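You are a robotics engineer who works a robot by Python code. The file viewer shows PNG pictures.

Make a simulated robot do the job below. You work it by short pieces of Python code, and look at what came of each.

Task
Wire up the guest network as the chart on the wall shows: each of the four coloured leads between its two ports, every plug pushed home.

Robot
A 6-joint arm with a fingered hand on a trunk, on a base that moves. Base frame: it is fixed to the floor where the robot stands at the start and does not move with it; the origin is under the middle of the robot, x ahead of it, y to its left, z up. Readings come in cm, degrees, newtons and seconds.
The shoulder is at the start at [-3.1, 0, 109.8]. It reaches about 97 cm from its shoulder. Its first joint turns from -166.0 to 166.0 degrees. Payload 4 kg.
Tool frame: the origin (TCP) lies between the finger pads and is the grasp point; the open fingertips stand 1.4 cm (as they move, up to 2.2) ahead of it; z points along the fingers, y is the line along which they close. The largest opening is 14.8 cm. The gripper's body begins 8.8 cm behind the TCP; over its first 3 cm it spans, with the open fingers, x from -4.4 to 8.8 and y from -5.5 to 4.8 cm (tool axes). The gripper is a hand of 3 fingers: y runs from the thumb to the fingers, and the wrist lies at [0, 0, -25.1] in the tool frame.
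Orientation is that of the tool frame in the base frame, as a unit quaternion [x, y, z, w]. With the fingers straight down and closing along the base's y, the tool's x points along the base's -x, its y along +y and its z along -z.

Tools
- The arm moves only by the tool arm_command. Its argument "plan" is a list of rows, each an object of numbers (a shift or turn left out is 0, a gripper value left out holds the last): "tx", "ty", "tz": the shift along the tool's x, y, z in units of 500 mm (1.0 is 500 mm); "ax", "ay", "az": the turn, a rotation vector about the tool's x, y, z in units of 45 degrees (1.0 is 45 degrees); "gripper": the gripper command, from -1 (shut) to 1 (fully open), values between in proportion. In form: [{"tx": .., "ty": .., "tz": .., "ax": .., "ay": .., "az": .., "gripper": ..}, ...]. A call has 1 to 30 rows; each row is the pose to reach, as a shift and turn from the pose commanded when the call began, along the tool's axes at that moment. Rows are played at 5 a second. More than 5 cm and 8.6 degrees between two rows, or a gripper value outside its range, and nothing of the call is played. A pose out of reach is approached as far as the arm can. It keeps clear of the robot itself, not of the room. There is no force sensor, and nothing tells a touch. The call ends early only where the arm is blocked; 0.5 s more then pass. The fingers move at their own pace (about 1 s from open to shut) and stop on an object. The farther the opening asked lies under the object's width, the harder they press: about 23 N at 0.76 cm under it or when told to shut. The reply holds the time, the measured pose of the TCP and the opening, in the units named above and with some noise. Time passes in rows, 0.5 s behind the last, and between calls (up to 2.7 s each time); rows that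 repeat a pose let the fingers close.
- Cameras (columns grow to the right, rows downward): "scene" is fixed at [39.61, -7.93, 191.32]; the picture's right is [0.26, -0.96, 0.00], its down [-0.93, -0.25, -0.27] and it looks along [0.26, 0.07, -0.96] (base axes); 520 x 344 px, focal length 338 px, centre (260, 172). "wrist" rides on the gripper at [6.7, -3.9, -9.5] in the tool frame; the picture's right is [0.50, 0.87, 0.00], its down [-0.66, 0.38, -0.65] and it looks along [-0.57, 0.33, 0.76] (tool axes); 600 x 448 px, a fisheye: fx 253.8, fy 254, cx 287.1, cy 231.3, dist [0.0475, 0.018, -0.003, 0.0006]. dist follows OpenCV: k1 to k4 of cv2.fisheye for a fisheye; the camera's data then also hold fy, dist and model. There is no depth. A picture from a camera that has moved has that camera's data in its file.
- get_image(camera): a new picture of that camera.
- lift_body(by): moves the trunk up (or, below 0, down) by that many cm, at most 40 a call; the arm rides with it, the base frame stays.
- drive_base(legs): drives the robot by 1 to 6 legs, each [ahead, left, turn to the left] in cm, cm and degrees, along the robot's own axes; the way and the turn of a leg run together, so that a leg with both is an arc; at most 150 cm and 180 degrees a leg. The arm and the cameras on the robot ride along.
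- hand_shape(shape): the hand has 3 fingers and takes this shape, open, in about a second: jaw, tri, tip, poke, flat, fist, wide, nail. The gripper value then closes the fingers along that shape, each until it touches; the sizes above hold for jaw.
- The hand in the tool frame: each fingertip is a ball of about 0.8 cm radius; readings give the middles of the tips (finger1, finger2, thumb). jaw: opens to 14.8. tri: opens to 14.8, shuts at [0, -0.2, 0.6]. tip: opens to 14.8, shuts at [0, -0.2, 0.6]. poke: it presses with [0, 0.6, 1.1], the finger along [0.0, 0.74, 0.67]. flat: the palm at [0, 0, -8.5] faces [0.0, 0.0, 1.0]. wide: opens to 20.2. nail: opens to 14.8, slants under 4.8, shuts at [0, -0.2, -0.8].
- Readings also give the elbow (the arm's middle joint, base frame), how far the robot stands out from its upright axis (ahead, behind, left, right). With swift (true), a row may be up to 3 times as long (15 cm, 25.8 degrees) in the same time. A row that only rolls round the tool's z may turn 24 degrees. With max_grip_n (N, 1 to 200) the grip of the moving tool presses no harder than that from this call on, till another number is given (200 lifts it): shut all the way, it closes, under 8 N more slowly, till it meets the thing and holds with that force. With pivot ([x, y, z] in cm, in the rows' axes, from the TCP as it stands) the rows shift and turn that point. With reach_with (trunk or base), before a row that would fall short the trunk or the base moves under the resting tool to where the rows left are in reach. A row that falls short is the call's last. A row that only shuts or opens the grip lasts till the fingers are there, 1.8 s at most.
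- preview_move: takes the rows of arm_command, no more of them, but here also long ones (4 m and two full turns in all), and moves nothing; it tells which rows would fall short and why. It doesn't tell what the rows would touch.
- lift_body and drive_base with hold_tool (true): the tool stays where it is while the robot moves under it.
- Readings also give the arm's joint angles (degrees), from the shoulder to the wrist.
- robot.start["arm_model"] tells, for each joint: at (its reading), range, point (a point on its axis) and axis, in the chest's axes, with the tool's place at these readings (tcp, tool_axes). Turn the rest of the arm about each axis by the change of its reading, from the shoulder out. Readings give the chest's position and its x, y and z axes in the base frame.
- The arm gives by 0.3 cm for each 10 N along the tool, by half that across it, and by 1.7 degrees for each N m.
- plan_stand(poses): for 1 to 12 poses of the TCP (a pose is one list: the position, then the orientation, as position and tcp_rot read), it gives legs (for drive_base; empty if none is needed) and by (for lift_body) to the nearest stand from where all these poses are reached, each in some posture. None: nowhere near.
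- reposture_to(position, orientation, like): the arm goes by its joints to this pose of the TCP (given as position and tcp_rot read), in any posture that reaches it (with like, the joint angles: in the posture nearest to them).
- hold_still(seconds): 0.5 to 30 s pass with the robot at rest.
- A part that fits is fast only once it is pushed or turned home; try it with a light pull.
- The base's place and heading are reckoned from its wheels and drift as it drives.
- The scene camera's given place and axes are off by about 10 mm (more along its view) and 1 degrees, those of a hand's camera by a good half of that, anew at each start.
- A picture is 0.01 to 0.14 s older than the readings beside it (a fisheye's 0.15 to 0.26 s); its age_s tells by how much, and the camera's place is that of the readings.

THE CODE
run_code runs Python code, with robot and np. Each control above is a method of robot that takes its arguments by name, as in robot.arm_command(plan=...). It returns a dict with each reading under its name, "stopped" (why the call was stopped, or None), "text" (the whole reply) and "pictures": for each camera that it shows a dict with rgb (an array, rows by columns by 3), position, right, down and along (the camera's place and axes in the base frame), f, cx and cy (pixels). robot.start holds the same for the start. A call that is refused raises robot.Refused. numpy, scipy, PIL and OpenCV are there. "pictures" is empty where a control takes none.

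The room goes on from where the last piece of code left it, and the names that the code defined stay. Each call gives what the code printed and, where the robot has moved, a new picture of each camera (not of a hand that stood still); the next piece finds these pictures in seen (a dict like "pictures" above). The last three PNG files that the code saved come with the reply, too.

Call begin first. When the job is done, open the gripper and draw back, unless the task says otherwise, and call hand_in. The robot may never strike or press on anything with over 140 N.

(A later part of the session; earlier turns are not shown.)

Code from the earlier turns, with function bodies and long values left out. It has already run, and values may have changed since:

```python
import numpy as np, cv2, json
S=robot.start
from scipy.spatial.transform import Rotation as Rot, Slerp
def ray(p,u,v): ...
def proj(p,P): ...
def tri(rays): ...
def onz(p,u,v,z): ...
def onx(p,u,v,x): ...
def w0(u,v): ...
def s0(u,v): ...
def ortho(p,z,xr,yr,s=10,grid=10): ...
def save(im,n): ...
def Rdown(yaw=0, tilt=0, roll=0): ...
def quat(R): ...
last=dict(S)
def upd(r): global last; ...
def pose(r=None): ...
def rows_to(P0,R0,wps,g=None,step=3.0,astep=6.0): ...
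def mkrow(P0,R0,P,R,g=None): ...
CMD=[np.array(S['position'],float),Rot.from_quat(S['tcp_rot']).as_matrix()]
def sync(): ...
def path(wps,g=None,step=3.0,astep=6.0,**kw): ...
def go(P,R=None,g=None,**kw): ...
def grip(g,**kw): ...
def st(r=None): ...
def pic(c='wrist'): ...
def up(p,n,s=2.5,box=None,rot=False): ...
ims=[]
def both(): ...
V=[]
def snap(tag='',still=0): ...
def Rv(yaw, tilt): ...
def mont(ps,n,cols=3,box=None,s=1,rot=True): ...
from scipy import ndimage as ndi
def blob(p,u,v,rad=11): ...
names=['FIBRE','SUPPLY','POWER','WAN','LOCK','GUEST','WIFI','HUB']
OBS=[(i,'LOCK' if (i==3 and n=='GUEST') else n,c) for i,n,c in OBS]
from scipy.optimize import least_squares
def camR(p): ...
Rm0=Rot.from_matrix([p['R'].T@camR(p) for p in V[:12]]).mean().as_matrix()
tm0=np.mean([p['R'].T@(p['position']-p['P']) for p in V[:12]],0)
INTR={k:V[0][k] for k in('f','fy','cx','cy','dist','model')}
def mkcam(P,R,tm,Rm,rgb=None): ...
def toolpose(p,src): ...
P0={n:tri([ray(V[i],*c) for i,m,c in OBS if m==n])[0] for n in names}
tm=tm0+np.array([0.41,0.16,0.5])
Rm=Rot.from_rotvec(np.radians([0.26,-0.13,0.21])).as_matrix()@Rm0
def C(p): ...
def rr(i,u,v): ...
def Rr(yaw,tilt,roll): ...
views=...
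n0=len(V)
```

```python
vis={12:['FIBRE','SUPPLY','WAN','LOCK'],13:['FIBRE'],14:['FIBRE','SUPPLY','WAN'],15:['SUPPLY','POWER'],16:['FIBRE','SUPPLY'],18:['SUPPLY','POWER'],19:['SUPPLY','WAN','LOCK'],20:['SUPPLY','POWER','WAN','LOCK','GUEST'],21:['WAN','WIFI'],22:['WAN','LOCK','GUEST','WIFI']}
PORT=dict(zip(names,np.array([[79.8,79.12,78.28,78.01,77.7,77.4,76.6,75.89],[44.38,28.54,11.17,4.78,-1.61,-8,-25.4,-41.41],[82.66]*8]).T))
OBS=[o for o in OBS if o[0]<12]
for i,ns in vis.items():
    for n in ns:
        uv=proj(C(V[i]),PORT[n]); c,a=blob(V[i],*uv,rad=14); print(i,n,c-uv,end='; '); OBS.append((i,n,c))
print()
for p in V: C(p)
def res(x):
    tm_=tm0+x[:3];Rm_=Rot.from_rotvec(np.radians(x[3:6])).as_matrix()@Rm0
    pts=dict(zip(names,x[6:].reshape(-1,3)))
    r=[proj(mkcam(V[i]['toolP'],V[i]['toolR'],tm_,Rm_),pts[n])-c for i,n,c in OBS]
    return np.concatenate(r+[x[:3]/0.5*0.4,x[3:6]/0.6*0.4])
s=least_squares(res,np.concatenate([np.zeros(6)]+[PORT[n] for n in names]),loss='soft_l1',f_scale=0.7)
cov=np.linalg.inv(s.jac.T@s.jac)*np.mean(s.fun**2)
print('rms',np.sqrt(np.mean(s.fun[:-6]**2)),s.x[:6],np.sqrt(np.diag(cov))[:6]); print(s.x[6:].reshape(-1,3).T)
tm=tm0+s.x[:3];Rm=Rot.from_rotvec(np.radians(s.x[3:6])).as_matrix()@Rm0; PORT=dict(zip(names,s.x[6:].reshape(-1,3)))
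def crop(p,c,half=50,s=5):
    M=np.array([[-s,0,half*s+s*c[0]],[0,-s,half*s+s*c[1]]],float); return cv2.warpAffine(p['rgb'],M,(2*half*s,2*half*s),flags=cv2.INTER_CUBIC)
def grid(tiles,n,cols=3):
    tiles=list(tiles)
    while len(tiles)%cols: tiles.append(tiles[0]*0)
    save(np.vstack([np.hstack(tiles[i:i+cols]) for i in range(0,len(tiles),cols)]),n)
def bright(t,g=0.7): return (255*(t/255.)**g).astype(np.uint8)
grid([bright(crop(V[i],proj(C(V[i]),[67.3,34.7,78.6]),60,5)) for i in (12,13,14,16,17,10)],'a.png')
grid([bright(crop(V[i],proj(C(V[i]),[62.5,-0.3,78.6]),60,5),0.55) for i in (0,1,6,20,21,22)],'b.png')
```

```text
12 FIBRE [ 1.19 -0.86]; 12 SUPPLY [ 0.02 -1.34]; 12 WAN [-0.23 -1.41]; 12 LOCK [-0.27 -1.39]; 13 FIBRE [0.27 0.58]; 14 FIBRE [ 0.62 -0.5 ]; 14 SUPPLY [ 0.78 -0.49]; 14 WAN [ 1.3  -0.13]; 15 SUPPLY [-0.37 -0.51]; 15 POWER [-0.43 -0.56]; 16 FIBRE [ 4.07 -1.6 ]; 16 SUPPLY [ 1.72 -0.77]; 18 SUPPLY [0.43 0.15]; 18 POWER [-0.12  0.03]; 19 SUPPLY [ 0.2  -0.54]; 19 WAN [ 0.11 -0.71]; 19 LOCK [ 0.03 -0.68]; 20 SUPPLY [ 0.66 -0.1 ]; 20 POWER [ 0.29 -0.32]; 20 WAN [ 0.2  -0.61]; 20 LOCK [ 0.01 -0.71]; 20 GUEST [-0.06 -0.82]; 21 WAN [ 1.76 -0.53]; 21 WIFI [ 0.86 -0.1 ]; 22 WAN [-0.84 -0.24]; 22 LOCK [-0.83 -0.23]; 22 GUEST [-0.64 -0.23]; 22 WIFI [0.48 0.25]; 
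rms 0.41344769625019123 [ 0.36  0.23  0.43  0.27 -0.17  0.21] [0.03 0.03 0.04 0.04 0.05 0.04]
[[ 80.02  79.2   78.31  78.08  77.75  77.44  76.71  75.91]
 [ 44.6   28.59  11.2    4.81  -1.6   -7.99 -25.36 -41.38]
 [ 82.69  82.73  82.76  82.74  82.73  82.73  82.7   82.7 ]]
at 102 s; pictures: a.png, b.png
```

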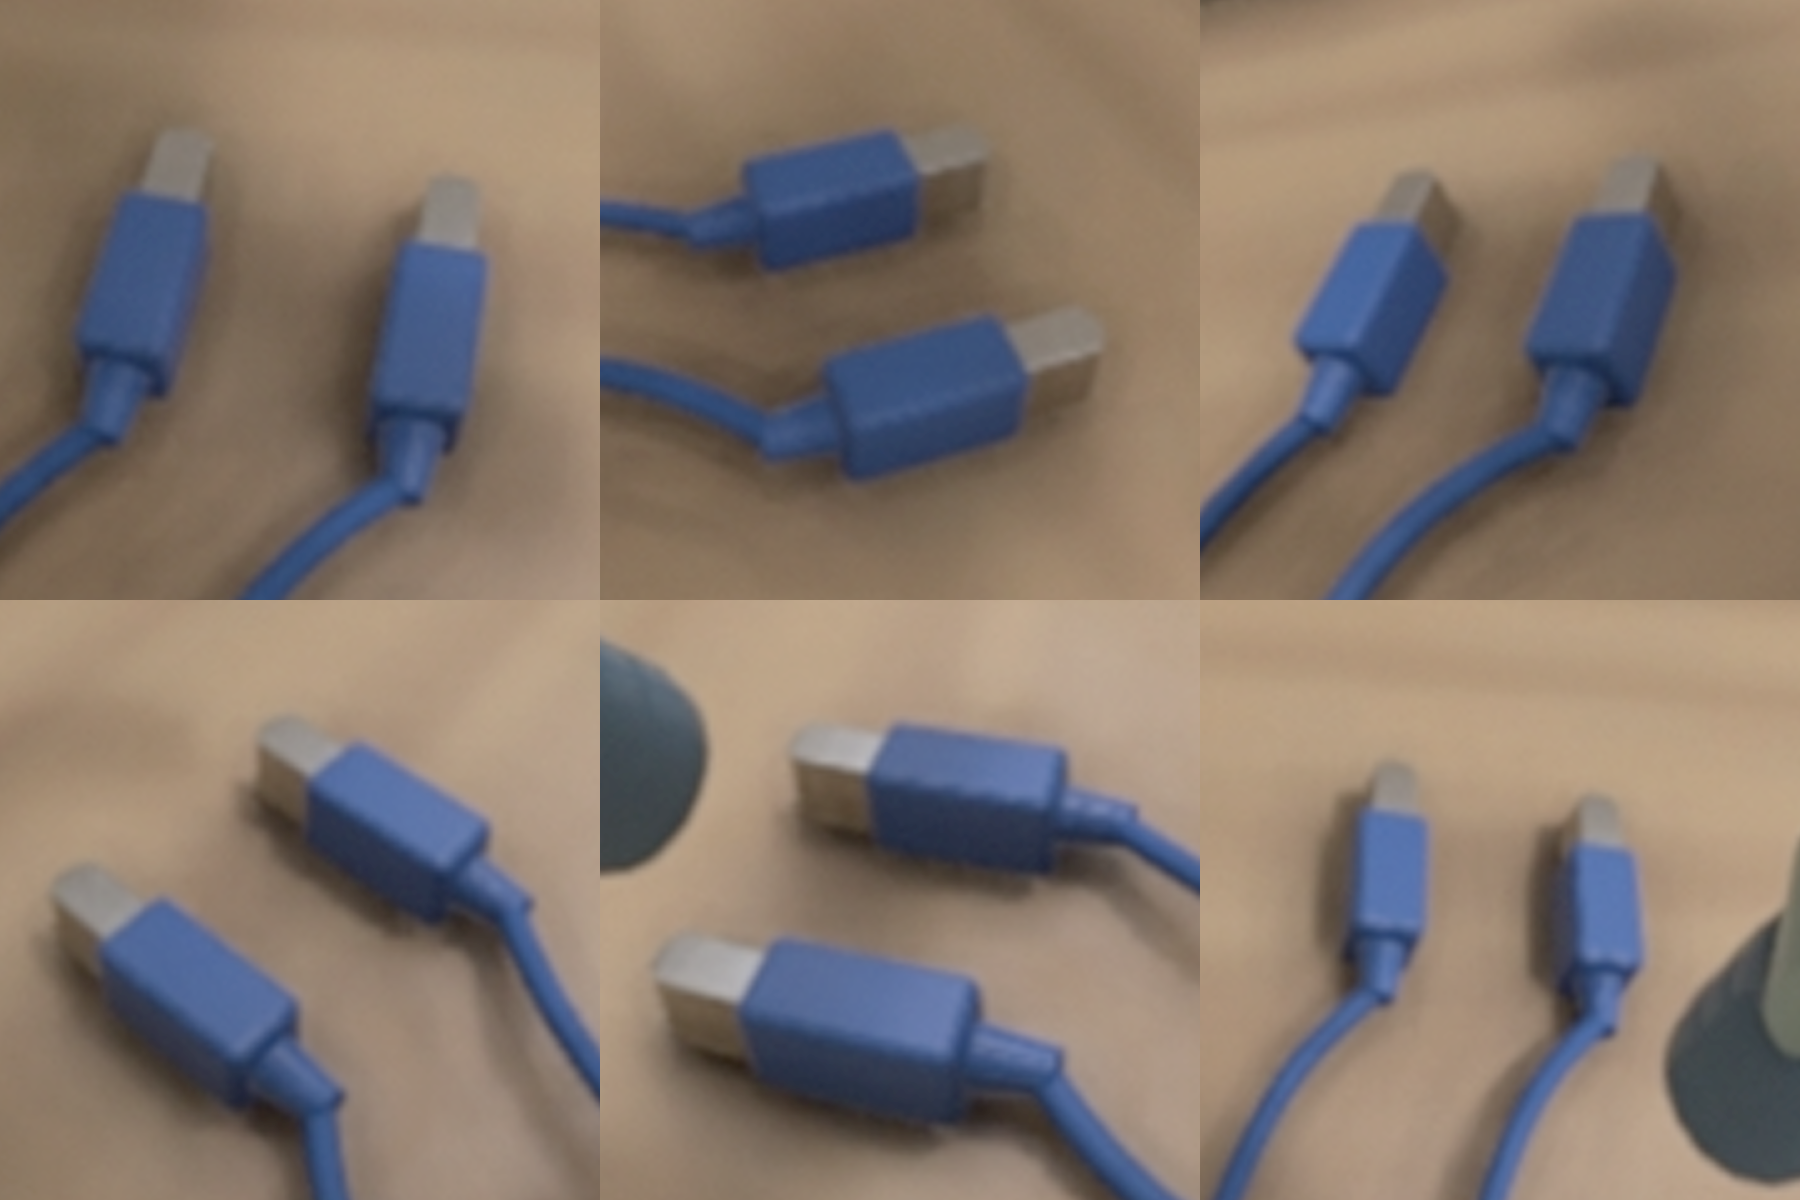

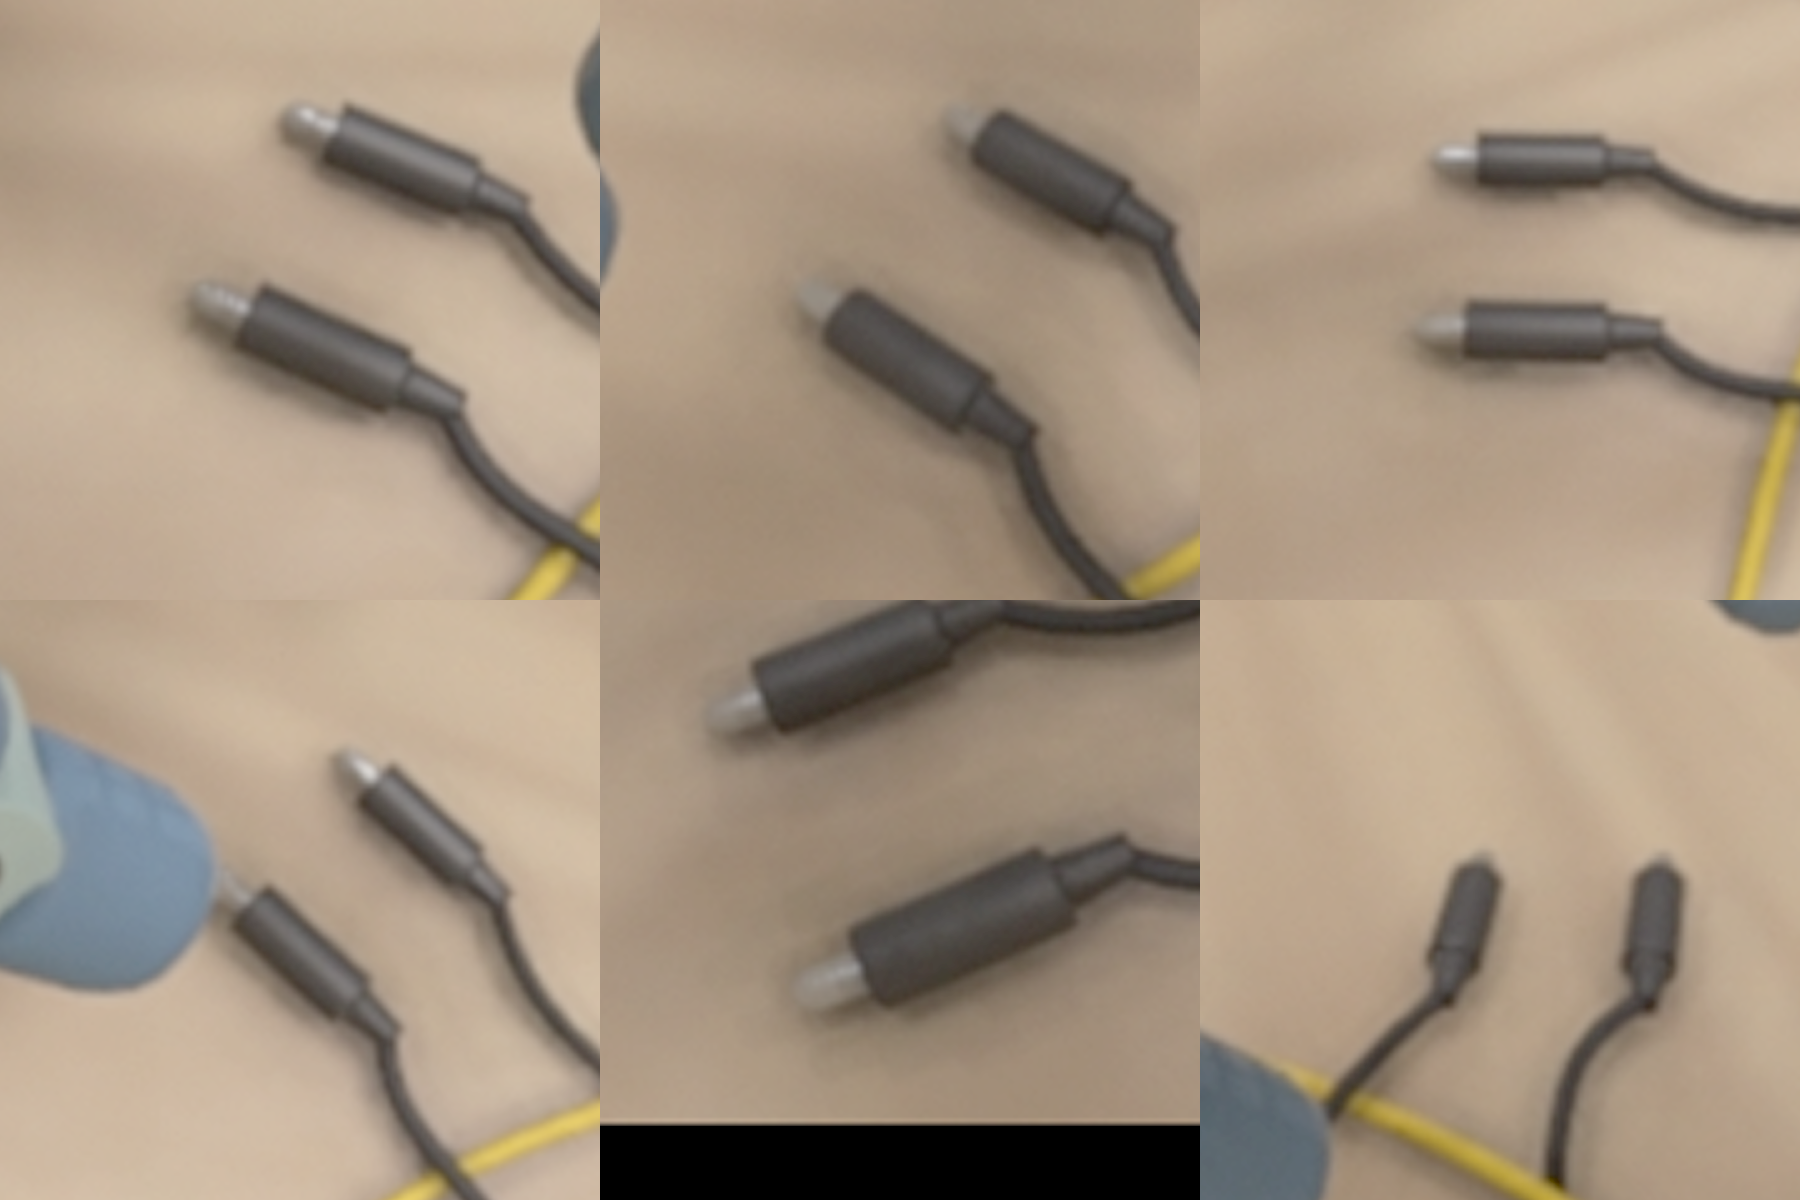

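```python
def colmap(rgb,col):
    f=rgb.astype(np.float32); r,g,b=f[...,0],f[...,1],f[...,2]; s=r+g+b+30
    if col=='blue': return (b-r)/s
    if col=='green': return (g-r)/s
    if col=='yellow': return ((r+g)/2-b)/s
    if col=='black': return -f.mean(2)/255
TH=dict(blue=0.04,green=0.06,yellow=0.26,black=-0.3)
def contour(p,col,c,half=55,th=None,k=4):
    m=colmap(p['rgb'],col); u0=max(int(c[0])-half,0); v0=max(int(c[1])-half,0)
    w=m[v0:v0+2*half,u0:u0+2*half]
    W=cv2.resize(cv2.GaussianBlur(w,(0,0),0.5),None,fx=k,fy=k,interpolation=cv2.INTER_CUBIC)
    cs,_=cv2.findContours((W>(TH[col] if th is None else th)).astype(np.uint8),cv2.RETR_LIST,cv2.CHAIN_APPROX_NONE)
    pts=np.vstack([q[:,0,:] for q in cs if len(q)>30])[::3]
    pts=pts[(pts.min(1)>1)&(pts[:,0]<W.shape[1]-2)&(pts[:,1]<W.shape[0]-2)]
    return (pts+0.5)/k-0.5+[u0,v0]
def sdhull(uv,pts):
    h=cv2.convexHull(uv.astype(np.float32),returnPoints=False)[:,0]; a=uv[h]; b=np.roll(a,-1,0); e=b-a
    L=np.linalg.norm(e,axis=1)+1e-9; d=pts[:,None]-a[None]
    t=np.clip((d*e).sum(2)/L**2,0,1); dist=np.linalg.norm(d-t[...,None]*e,axis=2).min(1)
    cr=d[...,0]*e[:,1]-d[...,1]*e[:,0]; ins=(cr>=0).all(1)|(cr<=0).all(1)
    return np.where(ins,-dist,dist)
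def boxp(x0,x1,w,h,r=0.0):
    if r==0: return np.array([[x,y,z] for x in(x0,x1) for y in(-w/2,w/2) for z in(-h/2,h/2)])
    out=[]
    for sx,x in((-1,x0),(1,x1)):
        for sy in(-1,1):
            for sz in(-1,1):
                c=np.array([x-sx*r,sy*(w/2-r),sz*(h/2-r)])
                for d in([1,0,0],[0,1,0],[0,0,1],[.707,.707,0],[.707,0,.707],[0,.707,.707],[.577,.577,.577]): out.append(c+r*np.array(d)*[sx,sy,sz])
    return np.array(out)
def cylp(x0,x1,r0,r1,n=20):
    a=np.linspace(0,2*np.pi,n,endpoint=False)
    return np.array([[x,r*np.cos(t),r*np.sin(t)] for x,r in((x0,r0),(x1,r1)) for t in a])
def Rypr(y,p,r): return Rot.from_euler('ZYX',[y,p,r],degrees=True).as_matrix()
def drawparts(p,parts,T,Rp,c,half=60,s=5,g=0.7,cam=None,extra=None):
    t=bright(crop(p,c,half,s),g); cam=cam or C(p)
    for q in parts:
        uv=proj(cam,T+q@Rp.T); xy=(half*s-s*(uv-c))
        h=cv2.convexHull((xy*16).astype(np.int32)); cv2.polylines(t,[h],True,(255,0,0),1,cv2.LINE_AA,4)
    if extra is not None:
        for e in extra: cv2.circle(t,tuple(np.round(half*s-s*(e-c)).astype(int).tolist()),1,(0,255,0),-1)
    return t
ids=(12,13,14,16,17,10)
ctr=[67.3,34.7,78.7]
CT={i:contour(V[i],'blue',proj(C(V[i]),ctr),65) for i in ids}
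def parts_of(d): L,W,H=d[:3]; return [boxp(-L/2,L/2,W,H,0.12),cylp(-L/2-1.1,-L/2,0.26,0.4)]
x=np.array([67.7,36.7,78.6,-15,0,0, 66.9,32.8,78.6,-12,0,0, 2.6,1.3,1.4])
for thr in (6,3,2,1.5):
    def sd(x,i,k): 
        y=x[6*k:6*k+6]; return np.min([sdhull(proj(C(V[i]),y[:3]+q@Rypr(*y[3:]).T),CT[i]) for q in parts_of(x[12:])],0)
    sel={(i,k):np.abs(sd(x,i,k))<thr for i in ids for k in(0,1)}
    s=least_squares(lambda x:np.concatenate([sd(x,i,k)[m] for (i,k),m in sel.items()]),x,loss='soft_l1',f_scale=0.5,x_scale=[.1,.1,.1,2,2,2]*2+[.1]*3,diff_step=None,max_nfev=15); x=s.x; print(x,np.sqrt(np.mean(s.fun**2)))
tiles=[]
for i in ids:
    parts=[x[6*k:6*k+3]+q@Rypr(*x[6*k+3:6*k+6]).T for k in(0,1) for q in parts_of(x[12:])+[boxp(x[12]/2,x[12]/2+1.2,0.8,1.17)]]
    tiles.append(drawparts(V[i],parts,np.zeros(3),np.eye(3),proj(C(V[i]),ctr),extra=CT[i]))
grid(tiles,'a.png'); xb=x.copy()
YAW=-2.65
def faceimg(p,n,hw=2.0,s=100,cam=None):
    ey=np.array([-np.sin(np.radians(YAW)),np.cos(np.radians(YAW)),0]); a=(np.arange(int(2*hw*s))-hw*s+0.5)/s
    Z,Y=np.meshgrid(-a,-a,indexing='ij'); Pw=PORT[n]+Y[...,None]*ey+Z[...,None]*np.array([0,0,1.])
    uv=proj(cam or C(p),Pw).astype(np.float32); return cv2.remap(np.ascontiguousarray(p['rgb']),uv[...,0],uv[...,1],cv2.INTER_CUBIC)
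T=[]
for i,n in[(0,'WAN'),(1,'GUEST'),(2,'WIFI'),(3,'HUB'),(16,'FIBRE'),(22,'WIFI'),(9,'SUPPLY'),(12,'SUPPLY')]:
    t=faceimg(V[i],n); g=t.mean(2); th=(g[190:210,190:210].mean()+np.median(g[280:]))/2; L,_=ndi.label(g<th); m=L==L[200,200]
    print(n,m[195:205].sum(1).mean()/100,m[:,195:205].sum(0).mean()/100); T.append(bright(t))
grid(T,'b.png',4)
```

```text
[ 67.45  36.87  78.72 -12.78  -0.57  -0.53  66.6   32.98  78.73 -12.78   0.04  -0.66   2.55   1.23   1.4 ] 0.8738204712963962
[ 67.44  36.87  78.72 -12.51  -0.24  -0.57  66.59  32.98  78.73 -12.76   0.16  -0.7    2.55   1.23   1.41] 0.79747110316222
[ 67.45  36.87  78.72 -12.23  -0.02  -0.56  66.59  32.98  78.73 -12.52   0.25  -0.71   2.54   1.23   1.41] 0.6906765456881296
[ 67.44  36.87  78.73 -12.04   0.11  -0.52  66.59  32.98  78.73 -12.37   0.25  -0.67   2.54   1.24   1.39] 0.6113734987234223
WAN 1.271 0.868
GUEST 1.294 0.885
WIFI 1.3 0.895
HUB 1.2790000000000001 0.879
FIBRE 1.329 0.9279999999999999
WIFI 1.3259999999999998 0.938
SUPPLY 0.608 0.5770000000000001
SUPPLY 0.607 0.634
at 102 s; pictures: a.png, b.png
```

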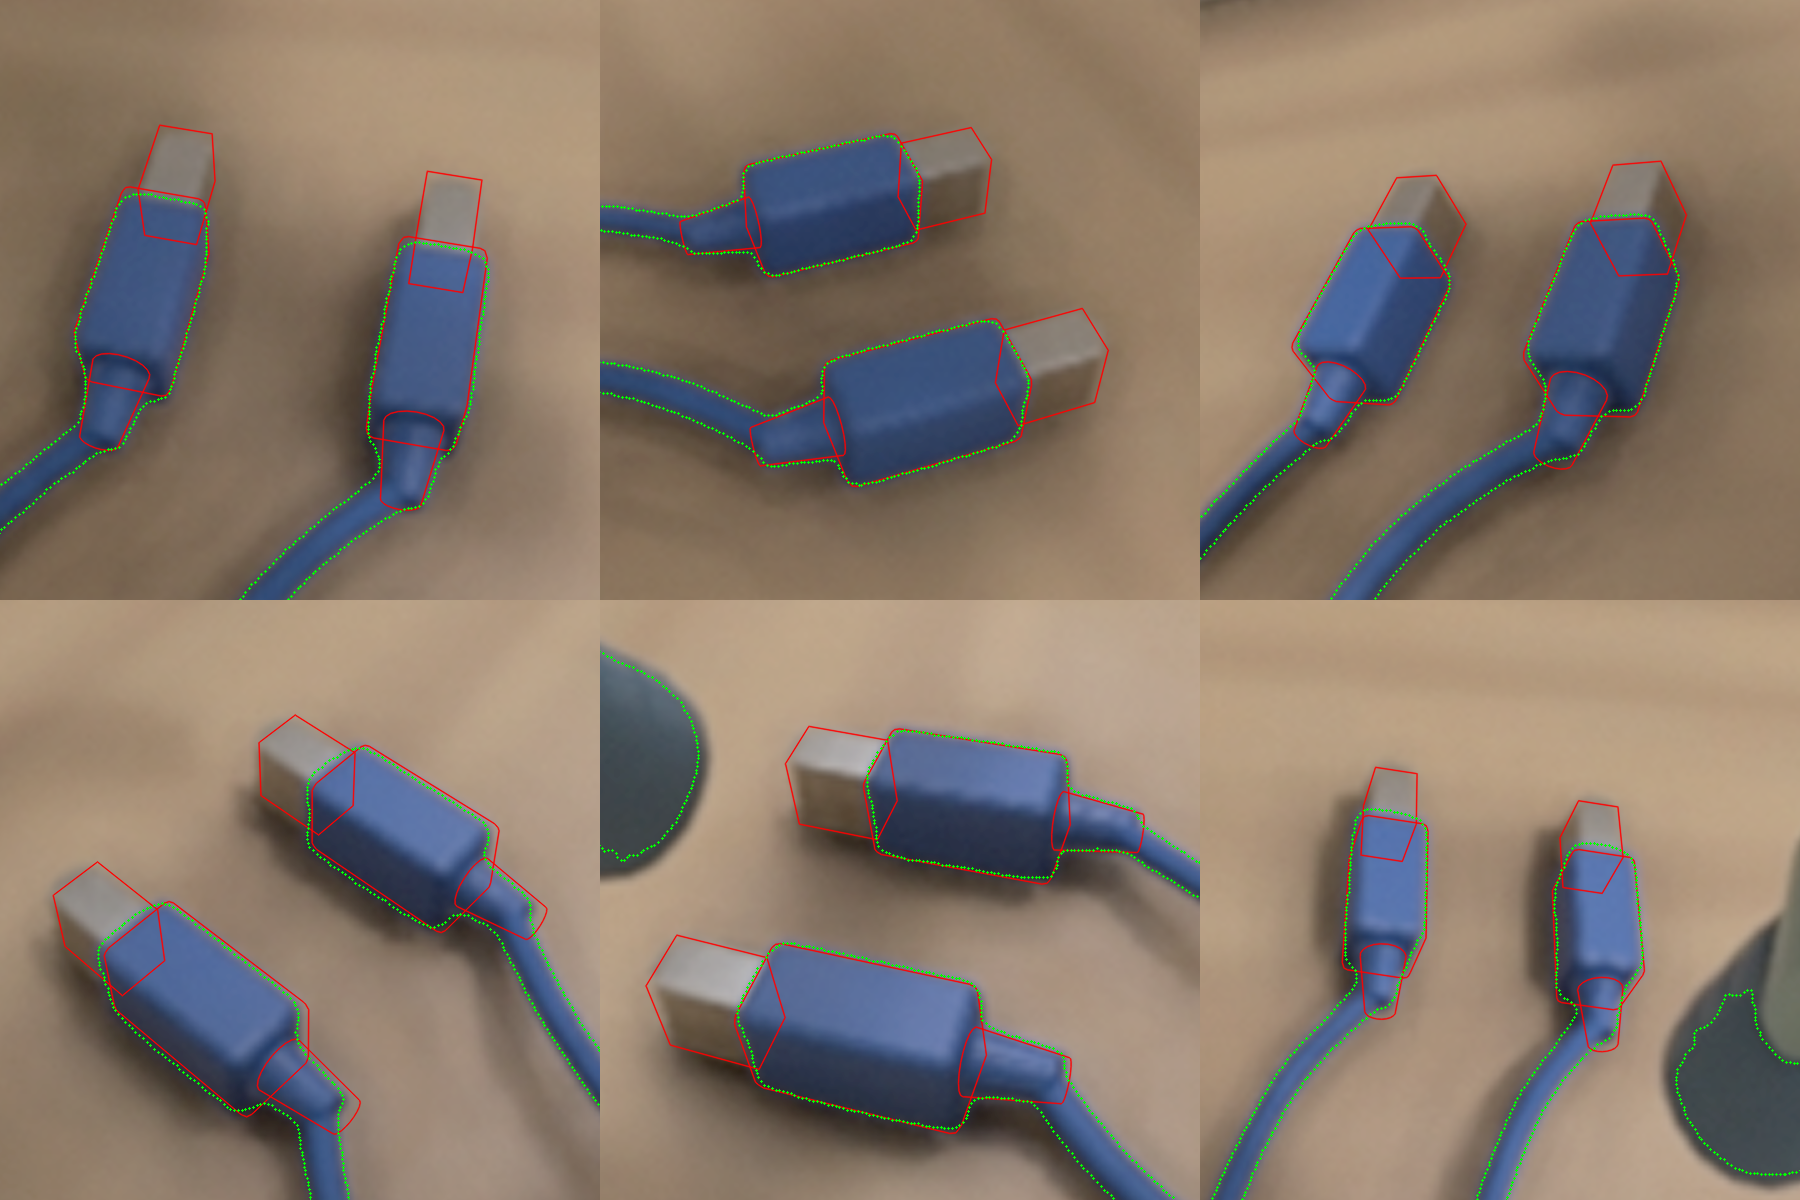

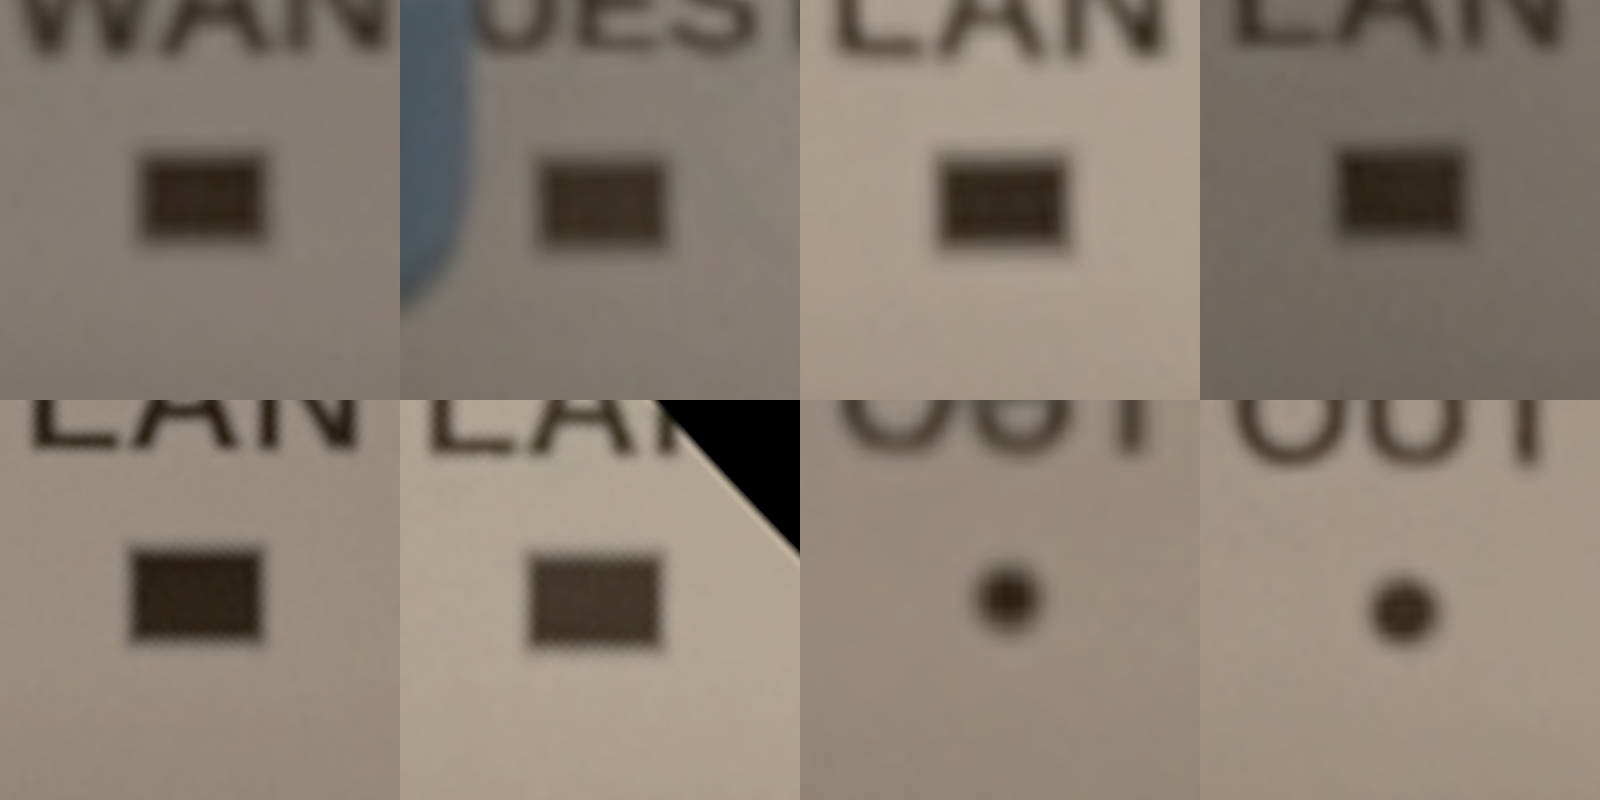

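```python
AM=S['arm_model']; JI=[0,1,3,4,5,6]
def chest(r=None):
    r=r or last; return np.array(r['chest position']),np.array(r['chest axes']).T
def fk(q,ch=None):
    c,Rc=ch or chest(); R=np.eye(3); t=np.zeros(3)
    for j,a in zip(JI,q):
        ax=np.array(AM['axis'][j]); ax=ax/np.linalg.norm(ax); pt=np.array(AM['point'][j]); Rj=Rot.from_rotvec(ax*np.radians(a-AM['at'][j])).as_matrix()
        t=t+R@(pt-Rj@pt); R=R@Rj
    return c+Rc@(R@np.array(AM['tcp'])+t), Rc@R@np.array(AM['tool_axes']).T
def curq(): return np.array(last['joint angles'])[JI]
print(fk(curq()),pose()); print(np.array(last['chest axes']))
# finger geometry from the jaw -0.8 and open pictures
camT=mkcam(np.zeros(3),np.eye(3),tm,Rm)
def onplane(cam,u,v,n,d0):
    o,d=ray(cam,u,v); return o+d*(d0-o@n)/(d@n)
for nm,pts in [('jaw-0.8',[(445,207),(367,232)]),('nail-0.8',[(472,213),(390,238)]),('open',[(599-87,447-232),(599-108,447-164)])]:
    print(nm,'thumb',[onplane(camT,599-u,447-v,np.array([1.,0,0]),0.85) for u,v in pts])
print(proj(camT,np.array([[1.38,0.86,0.62],[-1.38,0.79,0.6],[-0.06,-1.46,0.59]])))
t=cv2.resize(ims[1][140:300,150:490],None,fx=4,fy=4,interpolation=cv2.INTER_CUBIC); t=bright(t)
for q in [[1.35,0.78,0.6],[-1.35,0.78,0.6],[0,-1.53,0.6]]:
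    u,v=proj(camT,np.array(q)); rad=0.8/np.linalg.norm(q-tm)*254*4
    cv2.circle(t,(int((599-u-150+.5)*4),int((447-v-140+.5)*4)),int(rad),(255,0,0),1)
save(t,'a.png')
ids=(0,1,6,21,22); ctr=[62.5,-0.3,78.6]
CT={i:contour(V[i],'black',proj(C(V[i]),ctr),65,th=-0.25) for i in ids}
def partsK(d): L,D=d[:2]; return [cylp(-L/2,L/2,D/2,D/2),cylp(-L/2-1.1,-L/2,0.24,0.36)]
def ct(i,x,y): 
    c=proj(C(V[i]),ctr); return ray(C(V[i]),c[0]-(x-300)/5,c[1]-(y-300)/5)
a=tri([ct(0,400,160),ct(1,450,172),ct(6,340,160)])[0]; b=tri([ct(0,322,348),ct(1,308,358),ct(6,335,331)])[0]; print(a,b)
x=np.array([*a,60,0,*b,60,0,2.6,1.1])
for thr in (6,3,2,1.5):
    def sd(x,i,k): 
        y=x[5*k:5*k+5]; return np.min([sdhull(proj(C(V[i]),y[:3]+q@Rypr(*y[3:],0).T),CT[i]) for q in partsK(x[10:])],0)
    sel={(i,k):np.abs(sd(x,i,k))<thr for i in ids for k in(0,1)}
    s=least_squares(lambda x:np.concatenate([sd(x,i,k)[m] for (i,k),m in sel.items()]),x,loss='soft_l1',f_scale=0.5,x_scale=[.1,.1,.1,2,2]*2+[.1]*2,max_nfev=15); x=s.x; print(x,np.sqrt(np.mean(s.fun**2)))
xk=x.copy()
grid([drawparts(V[i],[x[5*k:5*k+3]+q@Rypr(*x[5*k+3:5*k+5],0).T for k in(0,1) for q in partsK(x[10:])+[cylp(x[10]/2,x[10]/2+1,.275,.275)]],np.zeros(3),np.eye(3),proj(C(V[i]),ctr),extra=CT[i]) for i in ids],'b.png')
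```

```text
(array([ 61.97, -12.28,  88.09]), array([[-0.86, -0.5 ,  0.09],
       [-0.49,  0.86,  0.15],
       [-0.15,  0.09, -0.99]])) (array([ 61.96, -12.16,  88.05]), array([[-0.86, -0.5 ,  0.09],
       [-0.49,  0.86,  0.15],
       [-0.15,  0.08, -0.99]]))
[[ 0.99 -0.   -0.15]
 [ 0.    1.    0.  ]
 [ 0.15 -0.    0.99]]
jaw-0.8 thumb [array([ 0.85, -4.81, -3.91]), array([ 0.85, -2.68, -1.31])]
nail-0.8 thumb [array([ 0.85, -5.62, -4.1 ]), array([ 0.85, -3.58, -1.53])]
open thumb [array([ 0.85, -6.67, -4.62]), array([ 0.85, -7.85, -1.47])]
[[312.76 212.27]
 [283.02 248.1 ]
 [255.28 214.12]]
[64.9  -2.54 78.63] [61.6  -0.52 78.6 ]
[64.87 -2.55 78.31 56.49  3.87 61.54 -0.49 78.43 56.95  2.1   2.96  1.31] 1.7659437296435374
[64.85 -2.57 78.36 56.05  2.77 61.52 -0.5  78.46 56.79  2.31  2.98  1.33] 1.4189964163586617
[64.86 -2.6  78.35 54.93  3.08 61.54 -0.51 78.44 56.35  2.72  2.99  1.3 ] 1.0398270704438026
[64.85 -2.62 78.37 54.02  3.23 61.54 -0.51 78.44 56.6   3.36  2.97  1.29] 0.7764547418273099
at 102 s; pictures: a.png, b.png
```

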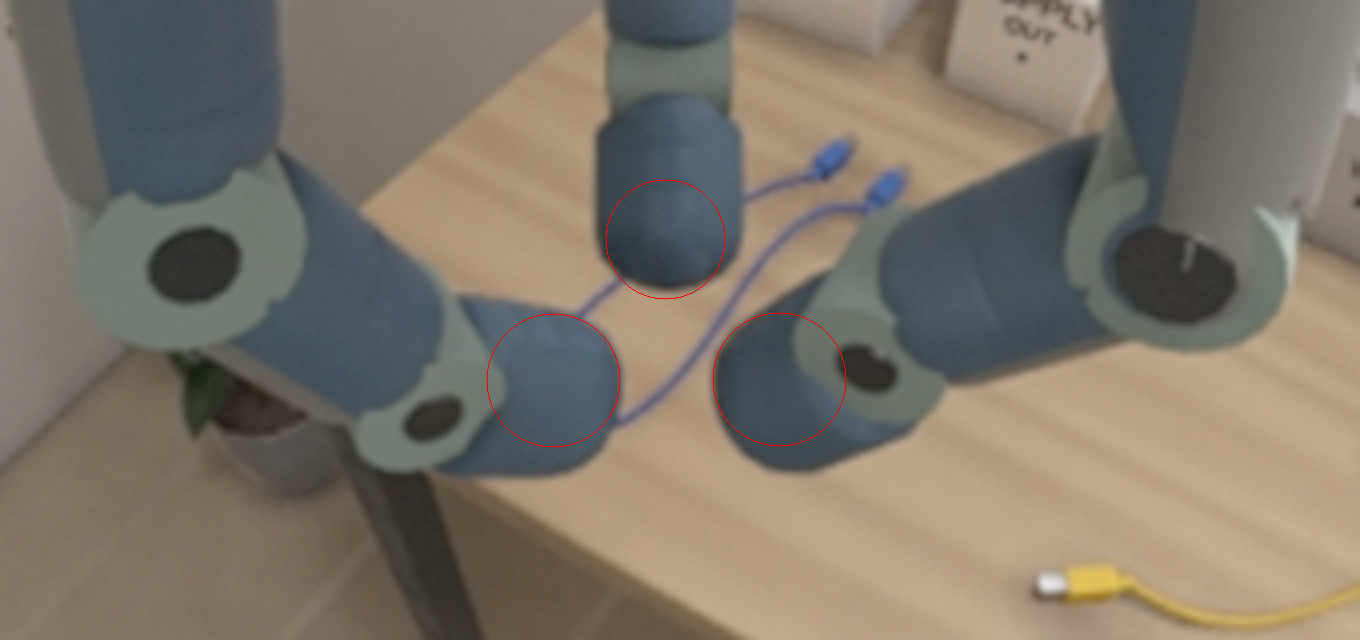

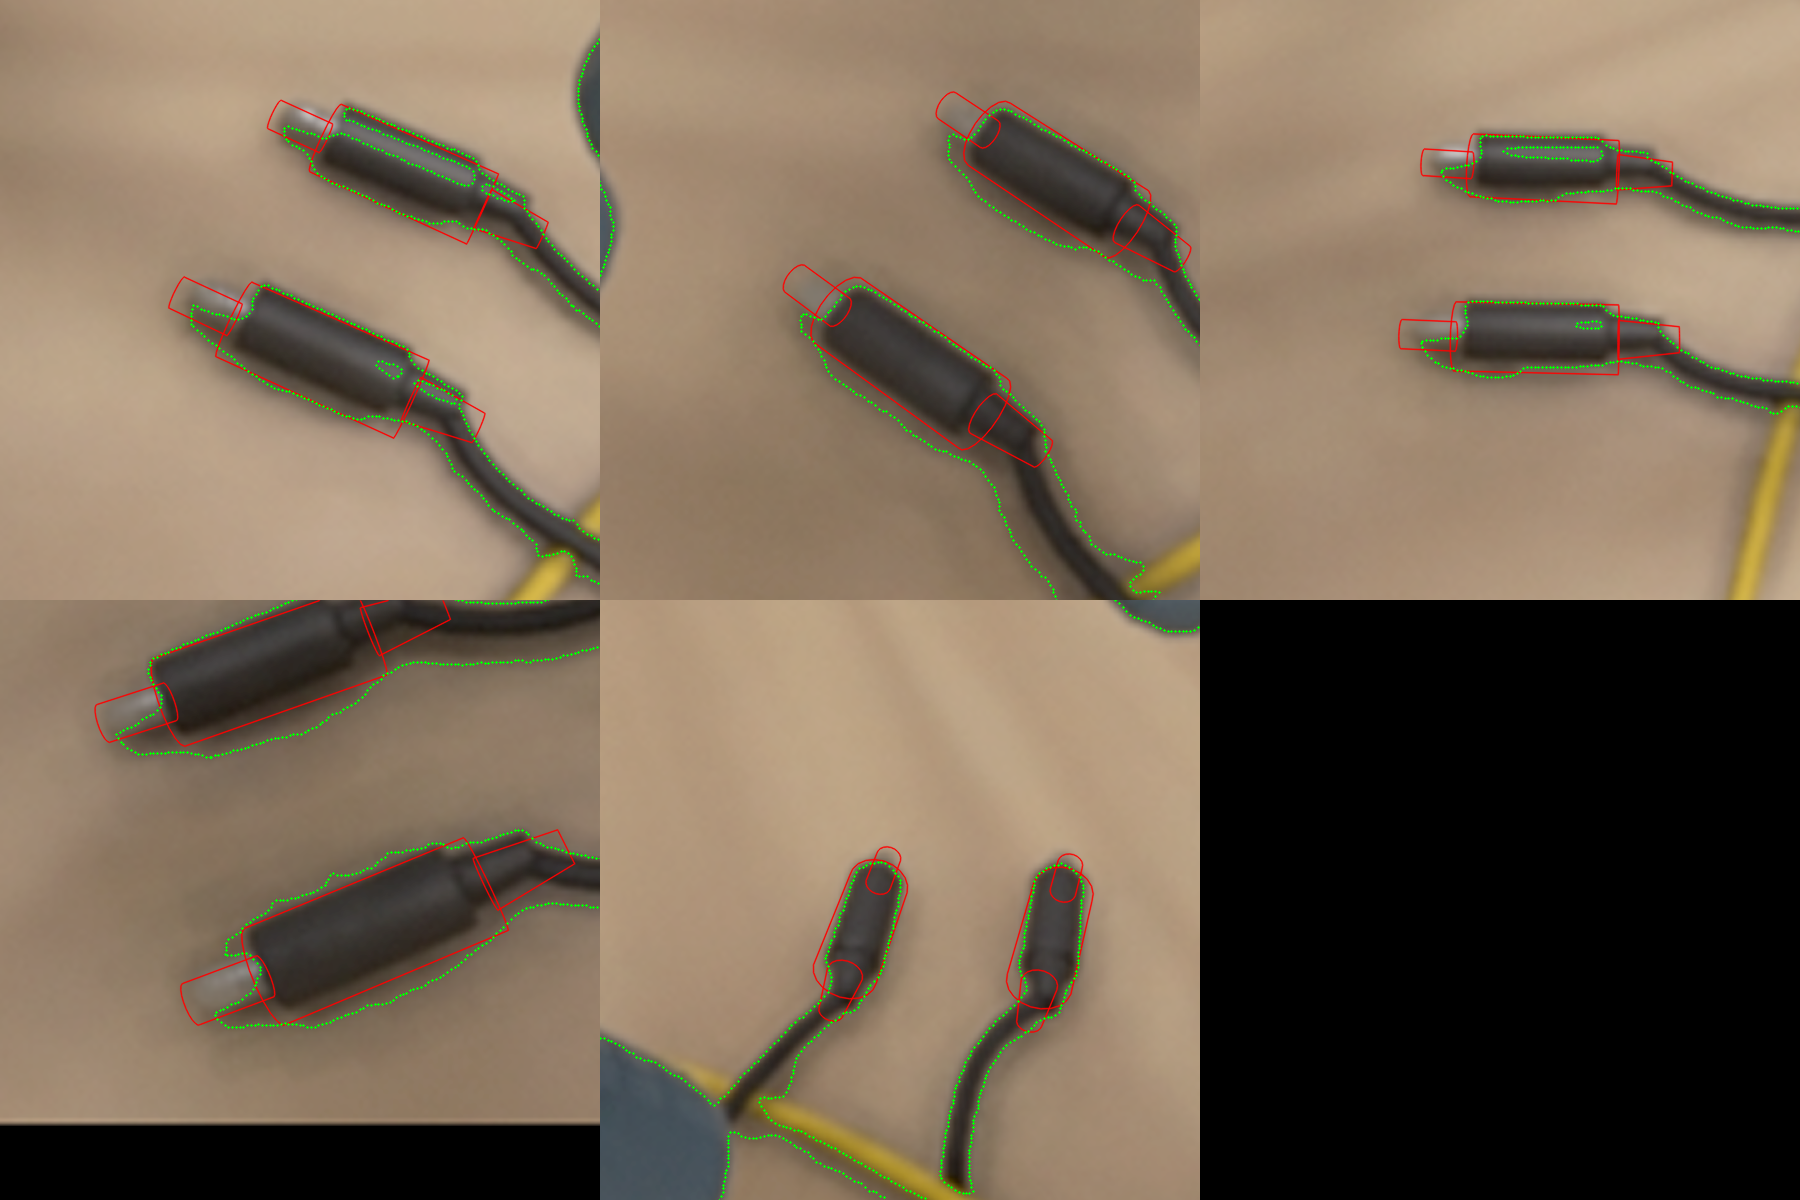

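```python
LIM=np.array([AM['range'][j] for j in JI])
def ik(P,R,q0,ch=None):
    ch=ch or chest()
    def f(q):
        p,r=fk(q,ch); return np.concatenate([p-P,np.degrees(Rot.from_matrix(r@R.T).as_rotvec())*0.4])
    s=least_squares(f,q0,method='lm'); return s.x,np.abs(s.fun).max()
def wrap(a): return (np.asarray(a)+180)%360-180
def iks(P,R,ch=None):
    c=(ch or chest())[0]; j1=-np.degrees(np.arctan2(P[1]-c[1],P[0]-c[0]))
    q,e=ik(np.array(P,float),R,np.array([j1,35,95,10,30,0.]),ch); q=wrap(q); q2=wrap(q*[1,1,1,1,-1,1]+[0,0,0,180,0,180])
    return [(x,e,bool(((x>LIM[:,0])&(x<LIM[:,1])).all())) for x in sorted([q,q2],key=lambda x:x[4])]
FR=dict(f1=-150,f2=-30,th=90)
def Rg(t=45,front='f1'):
    # tool axes in the plug frame
    return Rot.from_euler('y',-t,degrees=True).as_matrix()@Rdown(FR[front])
for front in('f1','th'):
    print(front)
    for n in names:
        print(n,iks(PORT[n]-[3,0,0],Rypr(YAW,0,0)@Rg(45,front)))
    for n,P,y in[('blue',(67,35,79),-12),('black',(63,-1,79),57),('yellow',(46,15,79),117),('green',(50,-40,79),-120)]:
        print(n,iks(P,Rypr(y,0,0)@Rg(45,front)))
```

```text
f1
FIBRE [(array([-43.64,  63.34,  59.31, 108.44, -37.68, -21.04]), np.float64(4.263256414560601e-14), True), (array([-43.64,  63.34,  59.31, -71.56,  37.68, 158.96]), np.float64(4.263256414560601e-14), True)]
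SUPPLY [(array([-32.23,  48.69,  91.23,  74.16, -28.37,  10.4 ]), np.float64(1.4210854715202004e-14), True), (array([ -32.23,   48.69,   91.23, -105.84,   28.37, -169.6 ]), np.float64(1.4210854715202004e-14), True)]
POWER [(array([-14.94,  40.93, 109.09,  32.57, -26.32,  41.03]), np.float64(1.4210854715202004e-14), True), (array([ -14.94,   40.93,  109.09, -147.43,   26.32, -138.97]), np.float64(1.4210854715202004e-14), True)]
WAN [(array([ -7.39,  39.69, 112.14,  17.71, -26.4 ,  50.24]), np.float64(2.398081733190338e-14), True), (array([  -7.39,   39.69,  112.14, -162.29,   26.4 , -129.76]), np.float64(2.398081733190338e-14), True)]
LOCK [(array([  0.54,  39.17, 113.56,   3.08, -26.62,  58.74]), np.float64(2.842170943040401e-14), True), (array([   0.54,   39.17,  113.56, -176.92,   26.62, -121.26]), np.float64(2.842170943040401e-14), False)]
GUEST [(array([  8.52,  39.41, 113.12, -11.33, -26.68,  66.93]), np.float64(1.5987211554602254e-14), True), (array([   8.52,   39.41,  113.12,  168.67,   26.68, -113.07]), np.float64(1.5987211554602254e-14), False)]
WIFI [(array([ 28.38,  44.08, 102.6 , -51.59, -26.99,  92.69]), np.float64(4.263256414560601e-14), True), (array([ 28.38,  44.08, 102.6 , 128.41,  26.99, -87.31]), np.float64(4.263256414560601e-14), True)]
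HUB [(array([ 42.4 ,  53.82,  81.02, -88.1 , -31.4 , 121.81]), np.float64(2.842170943040401e-14), True), (array([ 42.4 ,  53.82,  81.02,  91.9 ,  31.4 , -58.19]), np.float64(2.842170943040401e-14), True)]
blue [(array([-44.99,  53.71,  91.66,  86.56, -41.67,  17.53]), np.float64(2.842170943040401e-14), True), (array([ -44.99,   53.71,   91.66,  -93.44,   41.67, -162.47]), np.float64(2.842170943040401e-14), True)]
black [(array([ 19.96,  44.58, 113.37, -90.17, -46.45,  79.53]), np.float64(1.3555598692050519e-14), True), (array([  19.96,   44.58,  113.37,   89.83,   46.45, -100.47]), np.float64(1.3555598692050519e-14), True)]
yellow [(array([   0.6 ,   42.97,  117.52, -125.83,  -50.7 ,   72.14]), np.float64(2.946456162121702e-14), True), (array([   0.6 ,   42.97,  117.52,   54.17,   50.7 , -107.86]), np.float64(2.946456162121702e-14), True)]
green [(array([ 26.75,  50.83,  94.97, 119.58, -48.87,  23.75]), np.float64(2.842170943040401e-14), True), (array([  26.75,   50.83,   94.97,  -60.42,   48.87, -156.25]), np.float64(2.842170943040401e-14), True)]
th
FIBRE [(array([-43.65, 108.61, -35.18, 141.37, -68.25,  48.3 ]), np.float64(2.842170943040401e-14), False), (array([ -43.65,  108.61,  -35.18,  -38.63,   68.25, -131.7 ]), np.float64(2.842170943040401e-14), False)]
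SUPPLY [(array([-32.22,  48.69,  91.24,  74.12, -28.37, 130.44]), np.float64(4.263256414560601e-14), True), (array([ -32.22,   48.69,   91.24, -105.88,   28.37,  -49.56]), np.float64(4.263256414560601e-14), True)]
POWER [(array([-14.93,  40.93, 109.1 ,  32.53, -26.32, 161.06]), np.float64(2.842170943040401e-14), True), (array([ -14.93,   40.93,  109.1 , -147.47,   26.32,  -18.94]), np.float64(2.842170943040401e-14), True)]
WAN [(array([ -7.38,  39.69, 112.14,  17.68, -26.4 , 170.26]), np.float64(5.684341886080802e-14), True), (array([  -7.38,   39.69,  112.14, -162.32,   26.4 ,   -9.74]), np.float64(5.684341886080802e-14), True)]
LOCK [(array([  0.56,  39.17, 113.56,   3.05, -26.62, 178.76]), np.float64(2.842170943040401e-14), False), (array([   0.56,   39.17,  113.56, -176.95,   26.62,   -1.24]), np.float64(2.842170943040401e-14), False)]
GUEST [(array([   8.53,   39.41,  113.12,  -11.36,  -26.68, -173.05]), np.float64(2.842170943040401e-14), False), (array([  8.53,  39.41, 113.12, 168.64,  26.68,   6.95]), np.float64(2.842170943040401e-14), False)]
WIFI [(array([  28.38,   44.08,  102.6 ,  -51.59,  -26.99, -147.31]), np.float64(2.842170943040401e-14), True), (array([ 28.38,  44.08, 102.6 , 128.41,  26.99,  32.69]), np.float64(2.842170943040401e-14), True)]
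HUB [(array([  42.4 ,   53.82,   81.02,  -88.1 ,  -31.4 , -118.19]), np.float64(2.842170943040401e-14), True), (array([42.4 , 53.82, 81.02, 91.9 , 31.4 , 61.81]), np.float64(2.842170943040401e-14), True)]
blue [(array([-44.99,  53.71,  91.68,  86.54, -41.67, 137.56]), np.float64(1.4210854715202004e-14), True), (array([-44.99,  53.71,  91.68, -93.46,  41.67, -42.44]), np.float64(1.4210854715202004e-14), True)]
black [(array([  19.96,   44.58,  113.37,  -90.17,  -46.45, -160.47]), np.float64(2.842170943040401e-14), True), (array([ 19.96,  44.58, 113.37,  89.83,  46.45,  19.53]), np.float64(2.842170943040401e-14), True)]
yellow [(array([   0.6 ,   42.97,  117.52, -125.84,  -50.7 , -167.86]), np.float64(7.758999152908865e-15), True), (array([  0.6 ,  42.97, 117.52,  54.16,  50.7 ,  12.14]), np.float64(7.758999152908865e-15), True)]
green [(array([ 26.75,  50.83,  94.99, 119.57, -48.86, 143.77]), np.float64(2.1316282072803006e-14), True), (array([ 26.75,  50.83,  94.99, -60.43,  48.86, -36.23]), np.float64(2.1316282072803006e-14), True)]
at 102 s; pictures: none, as the robot has not moved
```

```python
go([55,-8,100],Rdown(-30),g=-0.55,step=3,astep=8); st()
go([52,0,104],Rdown(-150),step=3,astep=8); st()
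tgt=np.array([58,0,98.]); Rt=Rg(50)
print(iks(tgt,Rt))
q=iks(tgt,Rt)[0][0]
q0=curq()
for a in np.linspace(0,1,6): print(fk(q0+(q-q0)*a)[0])
r=upd(robot.reposture_to(position=tgt.tolist(),orientation=quat(Rt),like=[q[0],q[1],0,*q[2:]])); print(r['text']); sync()
```

```text
t 104.2 P [ 54.99  -8.02 100.13] err [-0.01 -0.02  0.13] rot err [ 0.02 -0.36 -0.49] w 3.25 tips [[2.12, 1.32, 0.62], [-2.11, 1.12, 0.6], [-0.05, -2.53, 0.6]] J [11.1, 8.1, 0.0, 113.1, 2.2, 49.8, -72.1] base [15.38, -0.33, -0.1]
t 107.5 P [ 51.82  -0.12 104.16] err [-0.18 -0.12  0.16] rot err [-0.08 -0.14 -0.09] w 3.25 tips [[2.12, 1.32, 0.62], [-2.11, 1.12, 0.6], [-0.05, -2.53, 0.6]] J [-0.1, 0.0, 0.0, 116.6, -0.1, 54.4, 60.0] base [15.38, -0.33, -0.1]
[(array([ -0.73,   3.66, 148.52,   1.09, -31.06,  59.39]), np.float64(1.2390088954816747e-13), False), (array([  -0.73,    3.66,  148.52, -178.91,   31.06, -120.61]), np.float64(1.2390088954816747e-13), False)]
[ 52.08  -0.31 104.22]
[ 54.55  -0.14 100.86]
[56.46 -0.02 98.55]
[57.71  0.05 97.31]
[58.24  0.06 97.14]
[58.  0. 98.]
Traceback (most recent call last):
  File "code17", line 9, in <module>
    r=upd(robot.reposture_to(position=tgt.tolist(),orientation=quat(Rt),like=[q[0],q[1],0,*q[2:]])); print(r['text']); sync()
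          ~~~~~~~~~~~~~~~~~~^^^^^^^^^^^^^^^^^^^^^^^^^^^^^^^^^^^^^^^^^^^^^^^^^^^^^^^^^^^^^^^^^^^^^^
Refused: it found no way there; nothing moved
at 107 s; pictures: scene, wrist
```

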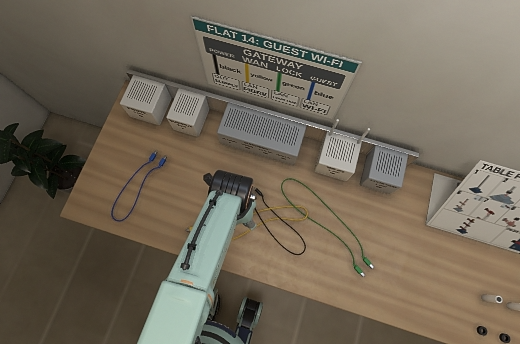

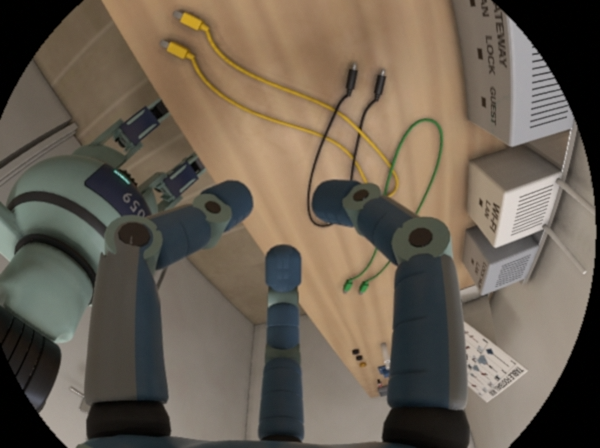

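```python
def jpath(P,R,branch=0,n=16):
    q=iks(P,R)[branch][0]; q0=curq(); Pa,Ra=fk(q0); dP=CMD[0]-Pa; dR=Rot.from_matrix(CMD[1]@Ra.T).as_rotvec()
    w=[]
    for a in np.linspace(0,1,n+1)[1:]:
        p,r=fk(q0+(q-q0)*a); w.append((p+dP*(1-a),Rot.from_rotvec(dR*(1-a)).as_matrix()@Rot.from_matrix(r).as_matrix()))
    w[-1]=(np.array(P,float),R); return w,q
w,q=jpath([66,0,90],Rg(45)); print(q,np.array([p for p,_ in w])[::3])
r=path(w,step=3,astep=6); st(); print(r['text'])
```

```text
[ -0.54  22.53 132.25   0.79 -28.66  59.56] [[ 53.39   0.02 102.55]
 [ 57.19   0.08  98.64]
 [ 60.39   0.11  95.4 ]
 [ 62.95   0.11  92.87]
 [ 64.83   0.07  91.07]
 [ 66.     0.    90.  ]]
t 111.1 P [66.08 -0.23 90.1 ] err [ 0.08 -0.23  0.1 ] rot err [ 0.24 -0.11 -0.17] w 3.25 tips [[2.12, 1.32, 0.62], [-2.11, 1.12, 0.6], [-0.05, -2.53, 0.6]] J [0.1, 22.3, 0.0, 132.2, -0.3, -28.4, 60.4] base [15.38, -0.33, -0.1]
t: 111.1
position: [66.08, -0.23, 90.1]
tcp_rot: [0.893, 0.237, 0.371, 0.098]
grip_width: 3.25
shape: jaw
fingertips: [[2.12, 1.32, 0.62], [-2.11, 1.12, 0.6], [-0.05, -2.53, 0.6]]
joint angles: [0.1, 22.3, 0.0, 132.2, -0.3, -28.4, 60.4]
elbow: [34.83, -0.05, 139.74]
joints allow a turn about the tool's z of: [110.0, -230.0]
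trunk travel left (down, up): [-25.0, 6.7]
robot x, y, heading: [15.38, -0.33, -0.1]
stands out: [54.2, 29.3, 35.3, 26.0]
chest position: [9.19, -0.29, 110.31]
chest axes: [[0.9881, -0.0014, -0.1541], [0.0015, 1.0, 0.0001], [0.1541, -0.0003, 0.9881]]
at 111 s; pictures: scene, wrist
```

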